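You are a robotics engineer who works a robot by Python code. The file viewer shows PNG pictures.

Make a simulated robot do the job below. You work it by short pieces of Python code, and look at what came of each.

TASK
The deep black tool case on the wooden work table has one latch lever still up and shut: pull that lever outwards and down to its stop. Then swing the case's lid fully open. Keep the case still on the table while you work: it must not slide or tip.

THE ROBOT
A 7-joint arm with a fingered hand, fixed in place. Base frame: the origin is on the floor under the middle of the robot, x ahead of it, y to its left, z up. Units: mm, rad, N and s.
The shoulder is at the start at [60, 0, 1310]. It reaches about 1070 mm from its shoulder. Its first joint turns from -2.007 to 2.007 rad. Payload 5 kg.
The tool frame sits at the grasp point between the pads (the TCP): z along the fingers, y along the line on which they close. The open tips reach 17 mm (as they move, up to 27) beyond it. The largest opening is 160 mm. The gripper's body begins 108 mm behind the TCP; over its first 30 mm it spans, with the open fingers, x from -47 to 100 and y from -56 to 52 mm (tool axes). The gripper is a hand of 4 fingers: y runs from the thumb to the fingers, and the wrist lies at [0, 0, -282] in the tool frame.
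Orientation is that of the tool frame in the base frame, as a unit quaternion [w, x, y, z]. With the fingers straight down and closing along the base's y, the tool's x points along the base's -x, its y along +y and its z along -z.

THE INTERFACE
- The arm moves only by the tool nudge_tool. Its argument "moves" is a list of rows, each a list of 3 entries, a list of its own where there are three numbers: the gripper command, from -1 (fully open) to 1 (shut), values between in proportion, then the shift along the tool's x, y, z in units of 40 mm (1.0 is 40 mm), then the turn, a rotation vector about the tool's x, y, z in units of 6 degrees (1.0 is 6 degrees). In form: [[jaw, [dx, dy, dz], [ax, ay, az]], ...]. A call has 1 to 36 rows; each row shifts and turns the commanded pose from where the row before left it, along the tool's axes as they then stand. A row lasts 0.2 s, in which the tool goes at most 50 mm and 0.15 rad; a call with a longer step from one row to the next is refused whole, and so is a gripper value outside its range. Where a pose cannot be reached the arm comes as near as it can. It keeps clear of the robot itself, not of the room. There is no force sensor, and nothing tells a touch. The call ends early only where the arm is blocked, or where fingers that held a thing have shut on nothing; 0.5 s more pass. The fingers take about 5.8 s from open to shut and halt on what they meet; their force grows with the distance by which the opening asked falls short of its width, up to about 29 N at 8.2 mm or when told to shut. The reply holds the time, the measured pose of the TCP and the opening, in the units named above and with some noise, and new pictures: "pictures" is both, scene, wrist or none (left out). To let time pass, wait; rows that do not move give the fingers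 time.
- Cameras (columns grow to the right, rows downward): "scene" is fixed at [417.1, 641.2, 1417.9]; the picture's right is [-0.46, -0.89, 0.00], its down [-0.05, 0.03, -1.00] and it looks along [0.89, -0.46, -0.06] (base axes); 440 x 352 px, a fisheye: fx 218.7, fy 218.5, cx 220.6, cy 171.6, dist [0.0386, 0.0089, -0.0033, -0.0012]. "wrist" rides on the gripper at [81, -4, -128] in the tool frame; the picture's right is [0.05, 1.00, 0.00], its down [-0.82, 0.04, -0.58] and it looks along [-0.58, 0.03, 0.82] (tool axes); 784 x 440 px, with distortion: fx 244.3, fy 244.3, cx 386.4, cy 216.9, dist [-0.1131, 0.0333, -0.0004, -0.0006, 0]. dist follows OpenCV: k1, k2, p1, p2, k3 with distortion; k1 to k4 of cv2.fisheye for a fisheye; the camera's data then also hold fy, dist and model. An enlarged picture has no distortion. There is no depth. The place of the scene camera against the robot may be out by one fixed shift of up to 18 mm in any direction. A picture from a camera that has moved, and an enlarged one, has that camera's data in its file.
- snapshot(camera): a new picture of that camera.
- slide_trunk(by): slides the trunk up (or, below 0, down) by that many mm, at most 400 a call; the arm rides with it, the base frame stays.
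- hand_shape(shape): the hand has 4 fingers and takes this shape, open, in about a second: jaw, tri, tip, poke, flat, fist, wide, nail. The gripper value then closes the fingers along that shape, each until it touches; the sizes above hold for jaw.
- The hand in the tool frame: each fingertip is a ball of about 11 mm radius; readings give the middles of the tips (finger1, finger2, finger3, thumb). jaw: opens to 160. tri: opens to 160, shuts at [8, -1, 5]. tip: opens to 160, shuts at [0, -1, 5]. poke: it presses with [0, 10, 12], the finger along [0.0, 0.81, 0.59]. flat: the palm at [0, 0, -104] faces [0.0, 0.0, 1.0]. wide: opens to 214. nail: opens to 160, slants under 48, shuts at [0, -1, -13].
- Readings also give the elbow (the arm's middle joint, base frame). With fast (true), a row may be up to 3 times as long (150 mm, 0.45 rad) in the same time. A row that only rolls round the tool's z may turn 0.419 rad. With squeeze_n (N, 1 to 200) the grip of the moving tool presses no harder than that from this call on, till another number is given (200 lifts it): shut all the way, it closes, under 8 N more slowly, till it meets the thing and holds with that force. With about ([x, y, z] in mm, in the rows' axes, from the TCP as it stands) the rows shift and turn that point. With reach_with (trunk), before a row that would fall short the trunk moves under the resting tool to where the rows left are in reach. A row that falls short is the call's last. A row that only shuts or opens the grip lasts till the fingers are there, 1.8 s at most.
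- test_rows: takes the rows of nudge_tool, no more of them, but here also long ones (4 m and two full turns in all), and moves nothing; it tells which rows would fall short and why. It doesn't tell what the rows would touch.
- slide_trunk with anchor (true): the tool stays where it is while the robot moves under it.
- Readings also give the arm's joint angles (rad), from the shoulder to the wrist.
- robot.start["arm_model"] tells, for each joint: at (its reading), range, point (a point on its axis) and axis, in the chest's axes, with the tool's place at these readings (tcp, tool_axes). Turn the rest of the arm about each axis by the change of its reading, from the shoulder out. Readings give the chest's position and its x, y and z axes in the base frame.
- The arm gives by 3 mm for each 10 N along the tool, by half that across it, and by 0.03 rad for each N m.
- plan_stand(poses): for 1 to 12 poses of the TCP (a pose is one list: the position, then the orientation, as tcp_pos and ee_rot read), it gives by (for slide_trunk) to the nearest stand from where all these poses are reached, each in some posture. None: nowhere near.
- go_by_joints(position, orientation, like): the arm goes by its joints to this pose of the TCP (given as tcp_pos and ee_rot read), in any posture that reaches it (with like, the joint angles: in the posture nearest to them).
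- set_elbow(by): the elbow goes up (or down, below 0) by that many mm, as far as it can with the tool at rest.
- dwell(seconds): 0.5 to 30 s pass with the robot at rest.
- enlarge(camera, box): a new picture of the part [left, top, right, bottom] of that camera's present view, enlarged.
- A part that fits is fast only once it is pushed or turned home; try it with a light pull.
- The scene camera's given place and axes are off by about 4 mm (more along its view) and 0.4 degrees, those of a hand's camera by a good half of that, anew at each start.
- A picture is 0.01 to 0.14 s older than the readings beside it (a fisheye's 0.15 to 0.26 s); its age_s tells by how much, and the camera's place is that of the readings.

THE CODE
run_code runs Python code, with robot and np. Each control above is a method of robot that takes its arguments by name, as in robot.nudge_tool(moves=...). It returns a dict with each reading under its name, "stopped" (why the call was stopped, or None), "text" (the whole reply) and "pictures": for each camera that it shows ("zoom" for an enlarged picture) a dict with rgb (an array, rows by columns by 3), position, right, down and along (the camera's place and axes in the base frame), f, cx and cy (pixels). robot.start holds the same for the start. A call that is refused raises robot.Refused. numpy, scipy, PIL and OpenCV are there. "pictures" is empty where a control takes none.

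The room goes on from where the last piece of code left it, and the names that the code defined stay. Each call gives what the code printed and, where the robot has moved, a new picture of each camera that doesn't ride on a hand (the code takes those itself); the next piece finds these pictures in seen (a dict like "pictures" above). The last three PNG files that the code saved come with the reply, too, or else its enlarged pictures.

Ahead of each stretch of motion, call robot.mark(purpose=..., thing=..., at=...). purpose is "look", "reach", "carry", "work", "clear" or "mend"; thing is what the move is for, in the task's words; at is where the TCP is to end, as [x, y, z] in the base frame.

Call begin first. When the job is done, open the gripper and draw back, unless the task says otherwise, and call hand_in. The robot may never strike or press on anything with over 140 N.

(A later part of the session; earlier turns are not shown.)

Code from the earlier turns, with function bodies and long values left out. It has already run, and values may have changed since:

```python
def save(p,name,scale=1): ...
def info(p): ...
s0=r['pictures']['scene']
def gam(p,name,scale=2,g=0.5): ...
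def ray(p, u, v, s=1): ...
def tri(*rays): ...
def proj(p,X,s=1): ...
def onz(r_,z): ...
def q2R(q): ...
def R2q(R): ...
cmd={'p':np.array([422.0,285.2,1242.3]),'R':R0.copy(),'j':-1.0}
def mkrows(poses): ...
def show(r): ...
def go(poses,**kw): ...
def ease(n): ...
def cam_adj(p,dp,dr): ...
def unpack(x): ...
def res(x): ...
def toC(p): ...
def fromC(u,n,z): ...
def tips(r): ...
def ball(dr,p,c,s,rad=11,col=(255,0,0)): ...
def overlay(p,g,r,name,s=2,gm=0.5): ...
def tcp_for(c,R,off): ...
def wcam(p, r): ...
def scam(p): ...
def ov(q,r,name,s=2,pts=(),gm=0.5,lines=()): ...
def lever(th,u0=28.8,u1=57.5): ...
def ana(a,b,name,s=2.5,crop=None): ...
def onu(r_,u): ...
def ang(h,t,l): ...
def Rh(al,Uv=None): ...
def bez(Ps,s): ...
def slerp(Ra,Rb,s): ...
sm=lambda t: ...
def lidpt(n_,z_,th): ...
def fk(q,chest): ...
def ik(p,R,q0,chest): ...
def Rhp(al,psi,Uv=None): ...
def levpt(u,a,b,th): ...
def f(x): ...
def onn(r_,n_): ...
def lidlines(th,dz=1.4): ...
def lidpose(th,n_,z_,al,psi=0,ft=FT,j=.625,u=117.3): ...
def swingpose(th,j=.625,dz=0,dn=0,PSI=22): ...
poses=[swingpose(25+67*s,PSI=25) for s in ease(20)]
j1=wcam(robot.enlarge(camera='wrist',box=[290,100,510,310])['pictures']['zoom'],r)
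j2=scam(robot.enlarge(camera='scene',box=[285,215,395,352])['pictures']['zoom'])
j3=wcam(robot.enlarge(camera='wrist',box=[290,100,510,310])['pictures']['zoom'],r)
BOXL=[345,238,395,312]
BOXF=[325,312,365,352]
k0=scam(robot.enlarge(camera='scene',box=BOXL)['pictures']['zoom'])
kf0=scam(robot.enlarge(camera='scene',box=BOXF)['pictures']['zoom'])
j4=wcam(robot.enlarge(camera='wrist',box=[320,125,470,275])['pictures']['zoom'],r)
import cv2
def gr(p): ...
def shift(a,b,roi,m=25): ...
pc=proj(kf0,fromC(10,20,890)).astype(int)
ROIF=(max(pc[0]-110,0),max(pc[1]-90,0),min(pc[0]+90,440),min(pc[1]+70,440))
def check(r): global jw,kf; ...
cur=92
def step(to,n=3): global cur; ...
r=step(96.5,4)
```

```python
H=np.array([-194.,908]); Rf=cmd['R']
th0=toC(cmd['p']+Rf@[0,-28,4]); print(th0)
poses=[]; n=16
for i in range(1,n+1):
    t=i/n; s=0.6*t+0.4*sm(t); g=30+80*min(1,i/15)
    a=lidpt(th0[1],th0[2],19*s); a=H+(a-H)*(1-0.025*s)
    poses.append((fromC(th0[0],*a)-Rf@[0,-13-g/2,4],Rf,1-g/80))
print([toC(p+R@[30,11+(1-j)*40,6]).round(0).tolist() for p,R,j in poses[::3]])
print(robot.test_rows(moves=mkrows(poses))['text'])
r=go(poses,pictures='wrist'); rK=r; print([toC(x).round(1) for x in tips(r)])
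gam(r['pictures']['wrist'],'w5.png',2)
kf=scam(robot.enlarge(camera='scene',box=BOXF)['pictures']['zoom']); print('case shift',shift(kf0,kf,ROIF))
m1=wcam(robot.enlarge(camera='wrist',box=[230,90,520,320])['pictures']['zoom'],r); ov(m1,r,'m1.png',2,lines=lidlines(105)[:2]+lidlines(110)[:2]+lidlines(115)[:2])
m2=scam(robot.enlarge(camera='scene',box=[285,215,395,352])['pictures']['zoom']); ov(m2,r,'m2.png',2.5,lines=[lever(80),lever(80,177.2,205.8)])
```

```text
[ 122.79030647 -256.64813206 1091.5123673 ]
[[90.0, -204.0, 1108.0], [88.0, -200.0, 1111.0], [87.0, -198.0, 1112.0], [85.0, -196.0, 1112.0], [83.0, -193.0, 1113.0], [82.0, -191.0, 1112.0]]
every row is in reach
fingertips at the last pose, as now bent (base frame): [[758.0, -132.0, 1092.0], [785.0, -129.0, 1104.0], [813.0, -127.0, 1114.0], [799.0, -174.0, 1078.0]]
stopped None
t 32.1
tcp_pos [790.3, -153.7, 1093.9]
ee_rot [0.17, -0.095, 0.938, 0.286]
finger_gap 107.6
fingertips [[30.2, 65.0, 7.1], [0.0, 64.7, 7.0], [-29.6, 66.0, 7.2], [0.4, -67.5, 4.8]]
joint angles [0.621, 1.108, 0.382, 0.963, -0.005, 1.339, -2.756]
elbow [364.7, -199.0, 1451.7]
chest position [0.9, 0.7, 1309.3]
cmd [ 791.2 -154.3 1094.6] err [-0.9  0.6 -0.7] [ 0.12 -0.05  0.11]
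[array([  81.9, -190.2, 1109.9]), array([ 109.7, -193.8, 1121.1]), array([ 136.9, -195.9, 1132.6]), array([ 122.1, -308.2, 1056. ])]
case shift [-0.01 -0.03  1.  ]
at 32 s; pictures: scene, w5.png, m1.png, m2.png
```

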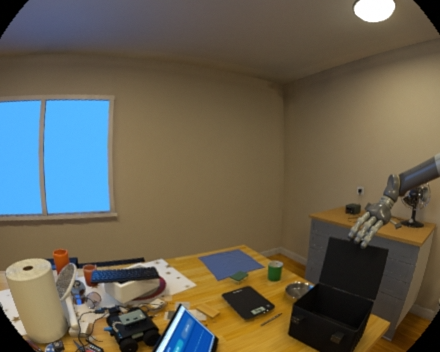

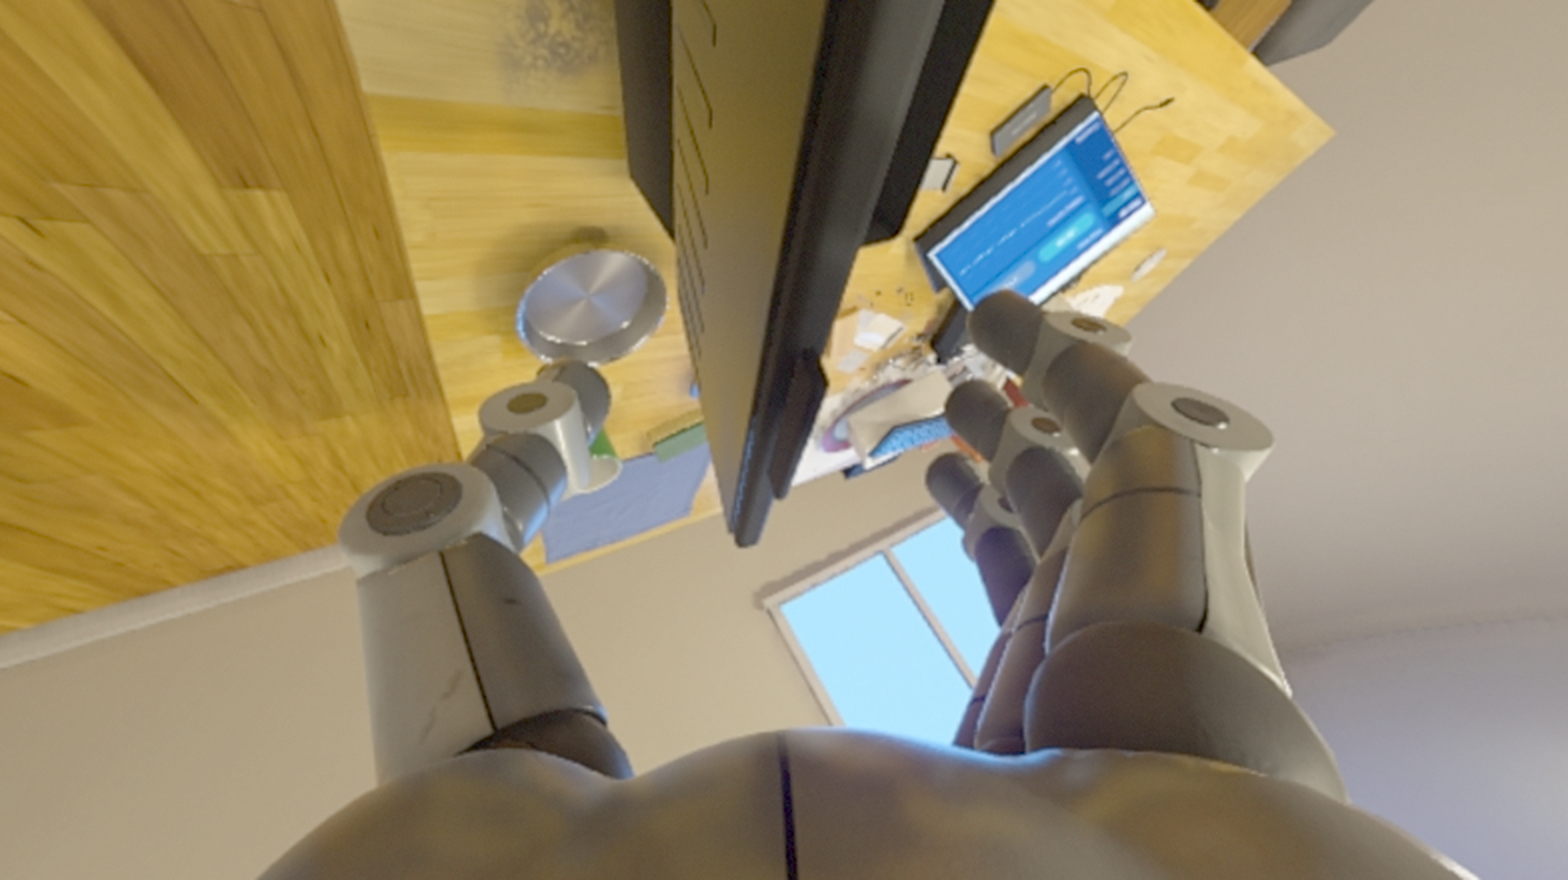

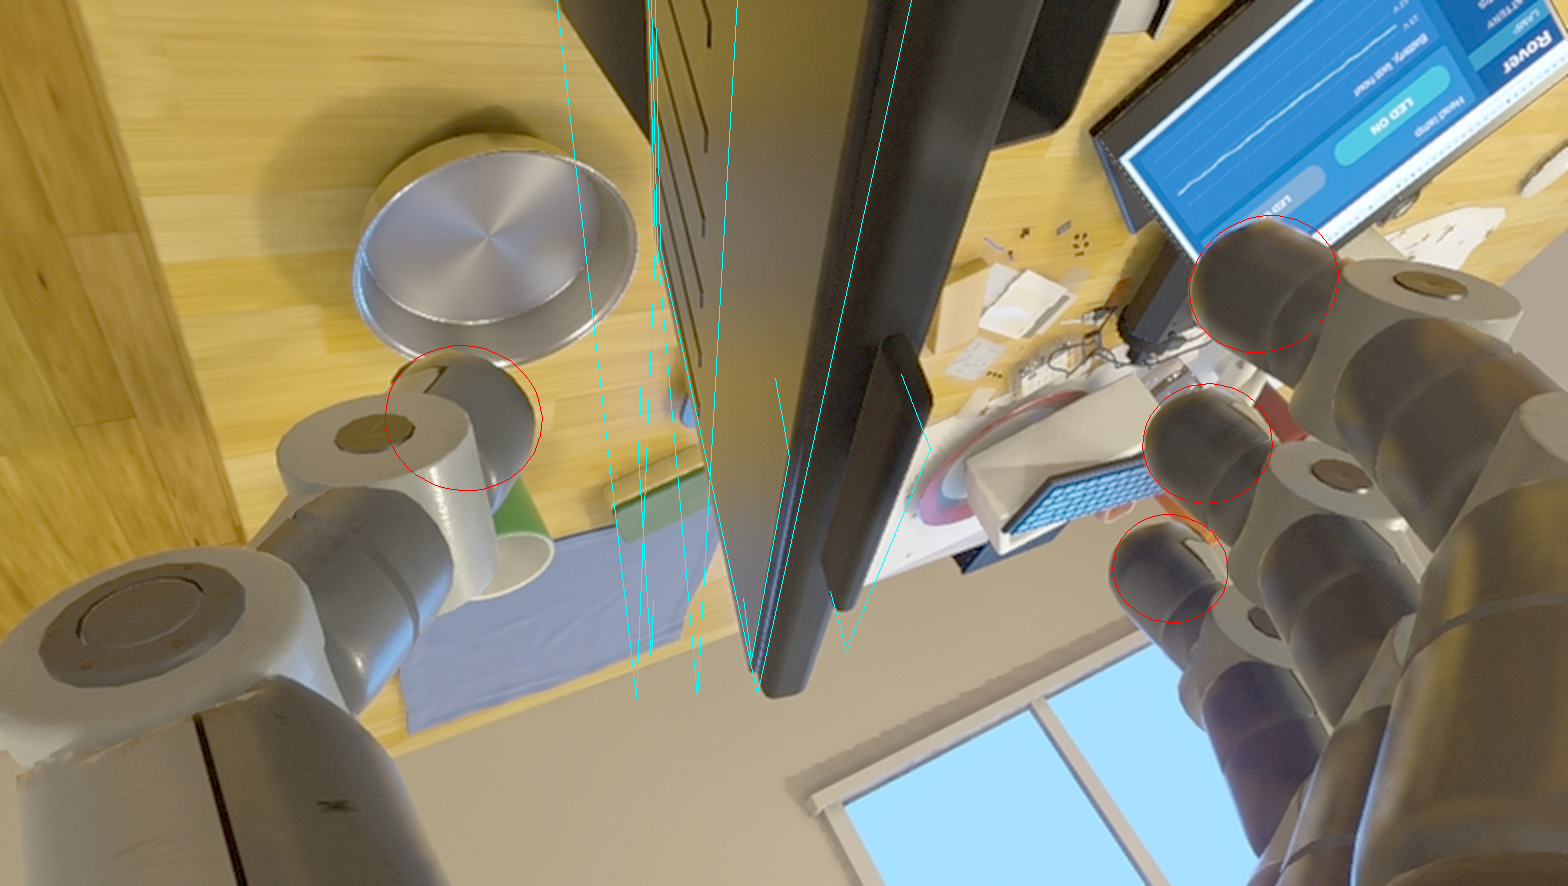

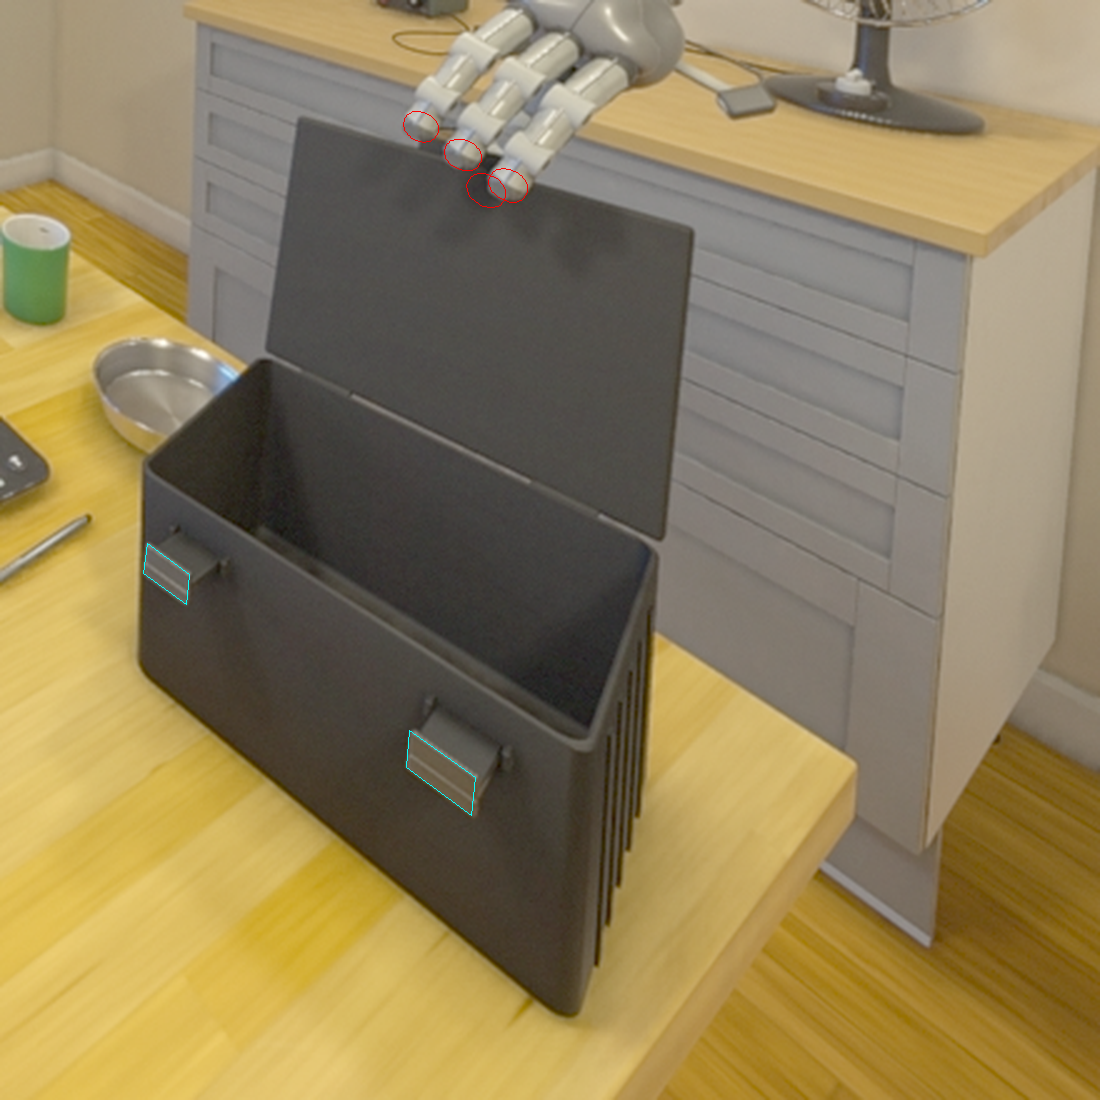

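```python
c0=toC(cmd['p']); ctrl=[c0,c0+[-30,-18,85],c0+[-170,10,130]]
j0=cmd['j']; n=11
poses=[(fromC(*bez(ctrl,s)),Rf,j0+(-1-j0)*min(1,(i+1)/9)) for i,s in enumerate(ease(n))]
t=robot.test_rows(moves=mkrows(poses)); print(t['text'])
if t['text'].startswith('every row'):
    robot.mark(purpose='clear',thing="case's lid",at=[float(x) for x in poses[-1][0]])
    r=go(poses,pictures='wrist'); gam(r['pictures']['wrist'],'w6.png',2)
    kf=scam(robot.enlarge(camera='scene',box=BOXF)['pictures']['zoom']); print('case shift',shift(kf0,kf,ROIF))
    n2=scam(robot.enlarge(camera='scene',box=[285,215,395,352])['pictures']['zoom']); ov(n2,None,'n2.png',2.5); print('lid corner shift',shift(m2,n2,(105,38,140,80)))
    n3=robot.snapshot(camera='scene')['pictures']['scene']; ana(s0,n3,'n3.png',3,(0,200,440,352))
```

```text
every row is in reach
fingertips at the last pose, as now bent (base frame): [[579.0, -124.0, 1242.0], [606.0, -122.0, 1253.0], [634.0, -118.0, 1264.0], [642.0, -231.0, 1189.0]]
stopped None
t 34.8
tcp_pos [621.3, -179.0, 1224.5]
ee_rot [0.17, -0.094, 0.939, 0.285]
finger_gap 158.9
fingertips [[30.1, 89.8, 6.2], [0.1, 91.6, 5.7], [-30.0, 90.9, 6.4], [0.1, -92.5, 3.5]]
joint angles [0.969, 0.611, 0.506, 1.567, 0.056, 1.34, -2.889]
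elbow [216.2, -192.1, 1606.3]
chest position [1.0, 0.7, 1309.8]
cmd [ 622.7 -179.2 1224.6] err [-1.4  0.2 -0.1] [-0.   -0.01 -0.03]
case shift [-0.01 -0.03  1.  ]
lid corner shift [ 0.03 -0.01  1.  ]
at 35 s; pictures: scene, w6.png, n2.png, n3.png
```

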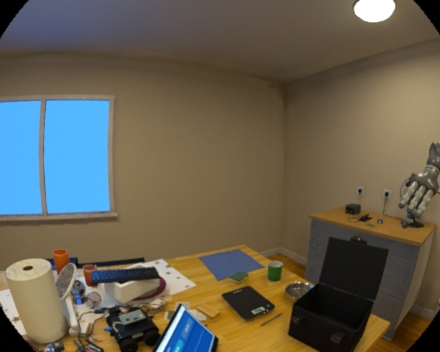

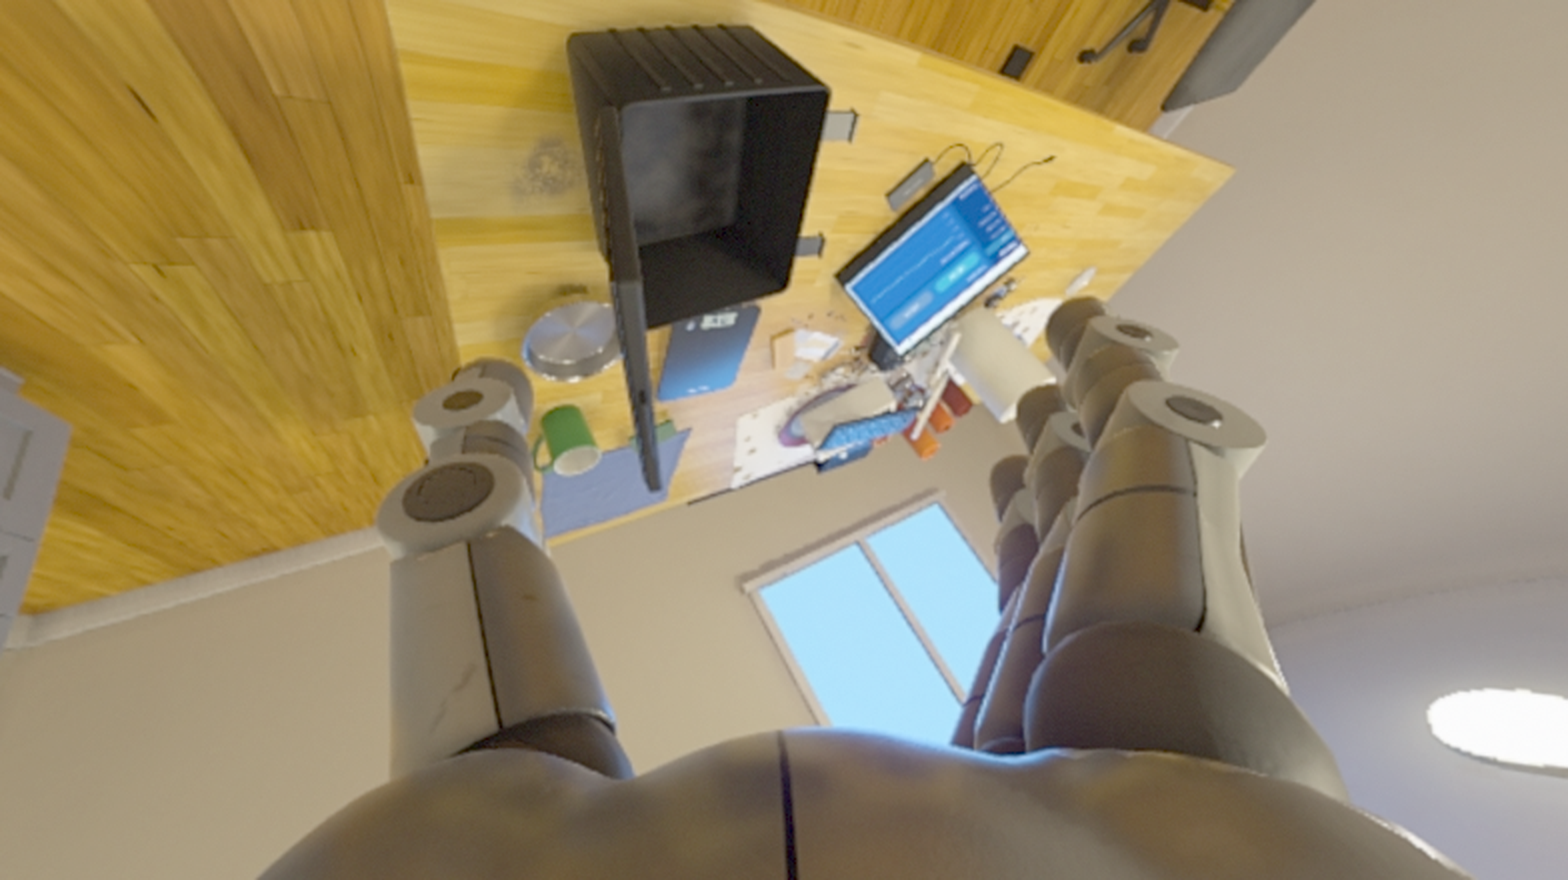

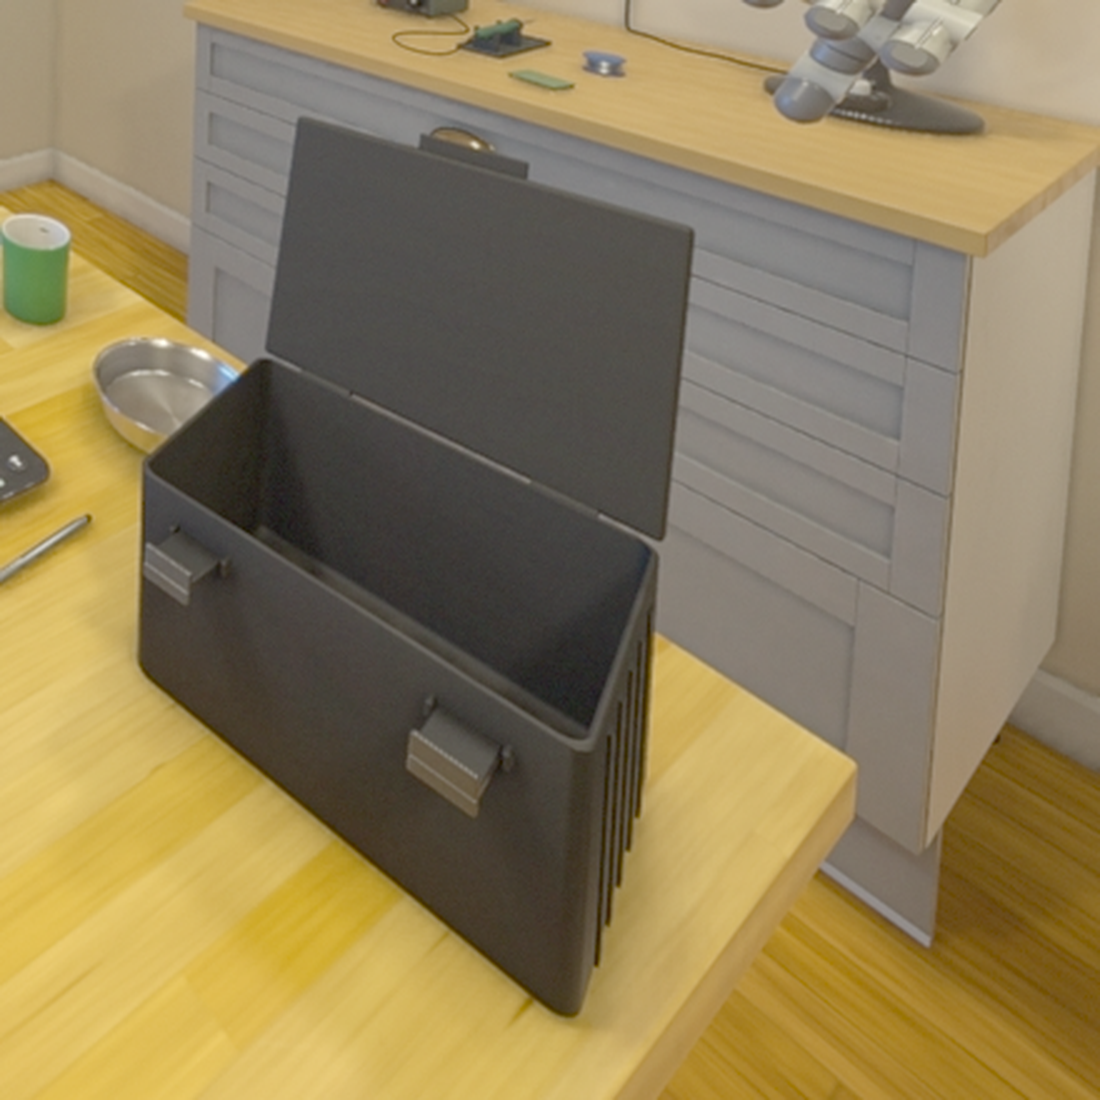

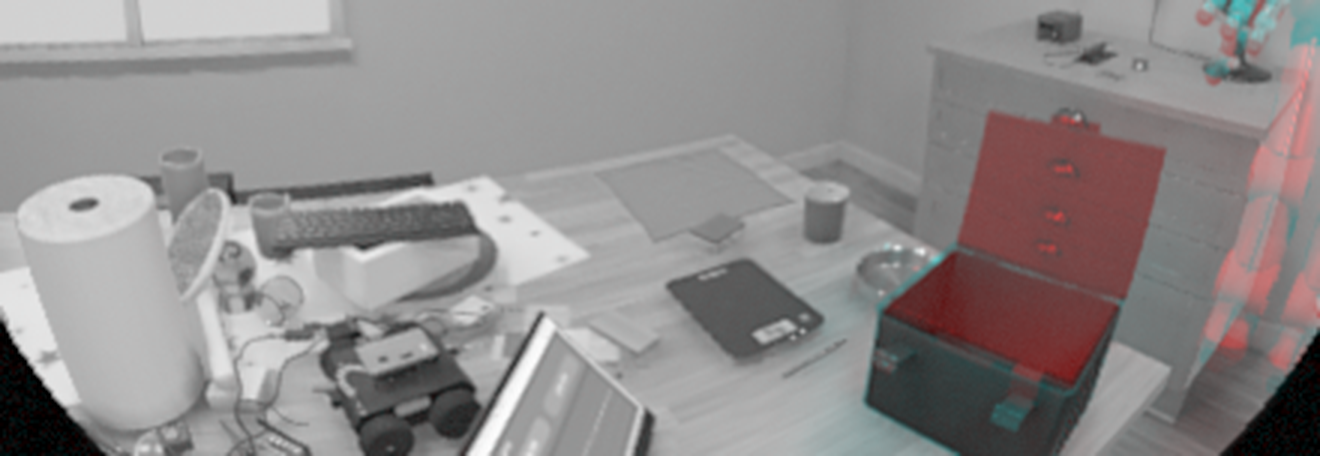

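Request:
hand_in()

```text
Handed in.
```

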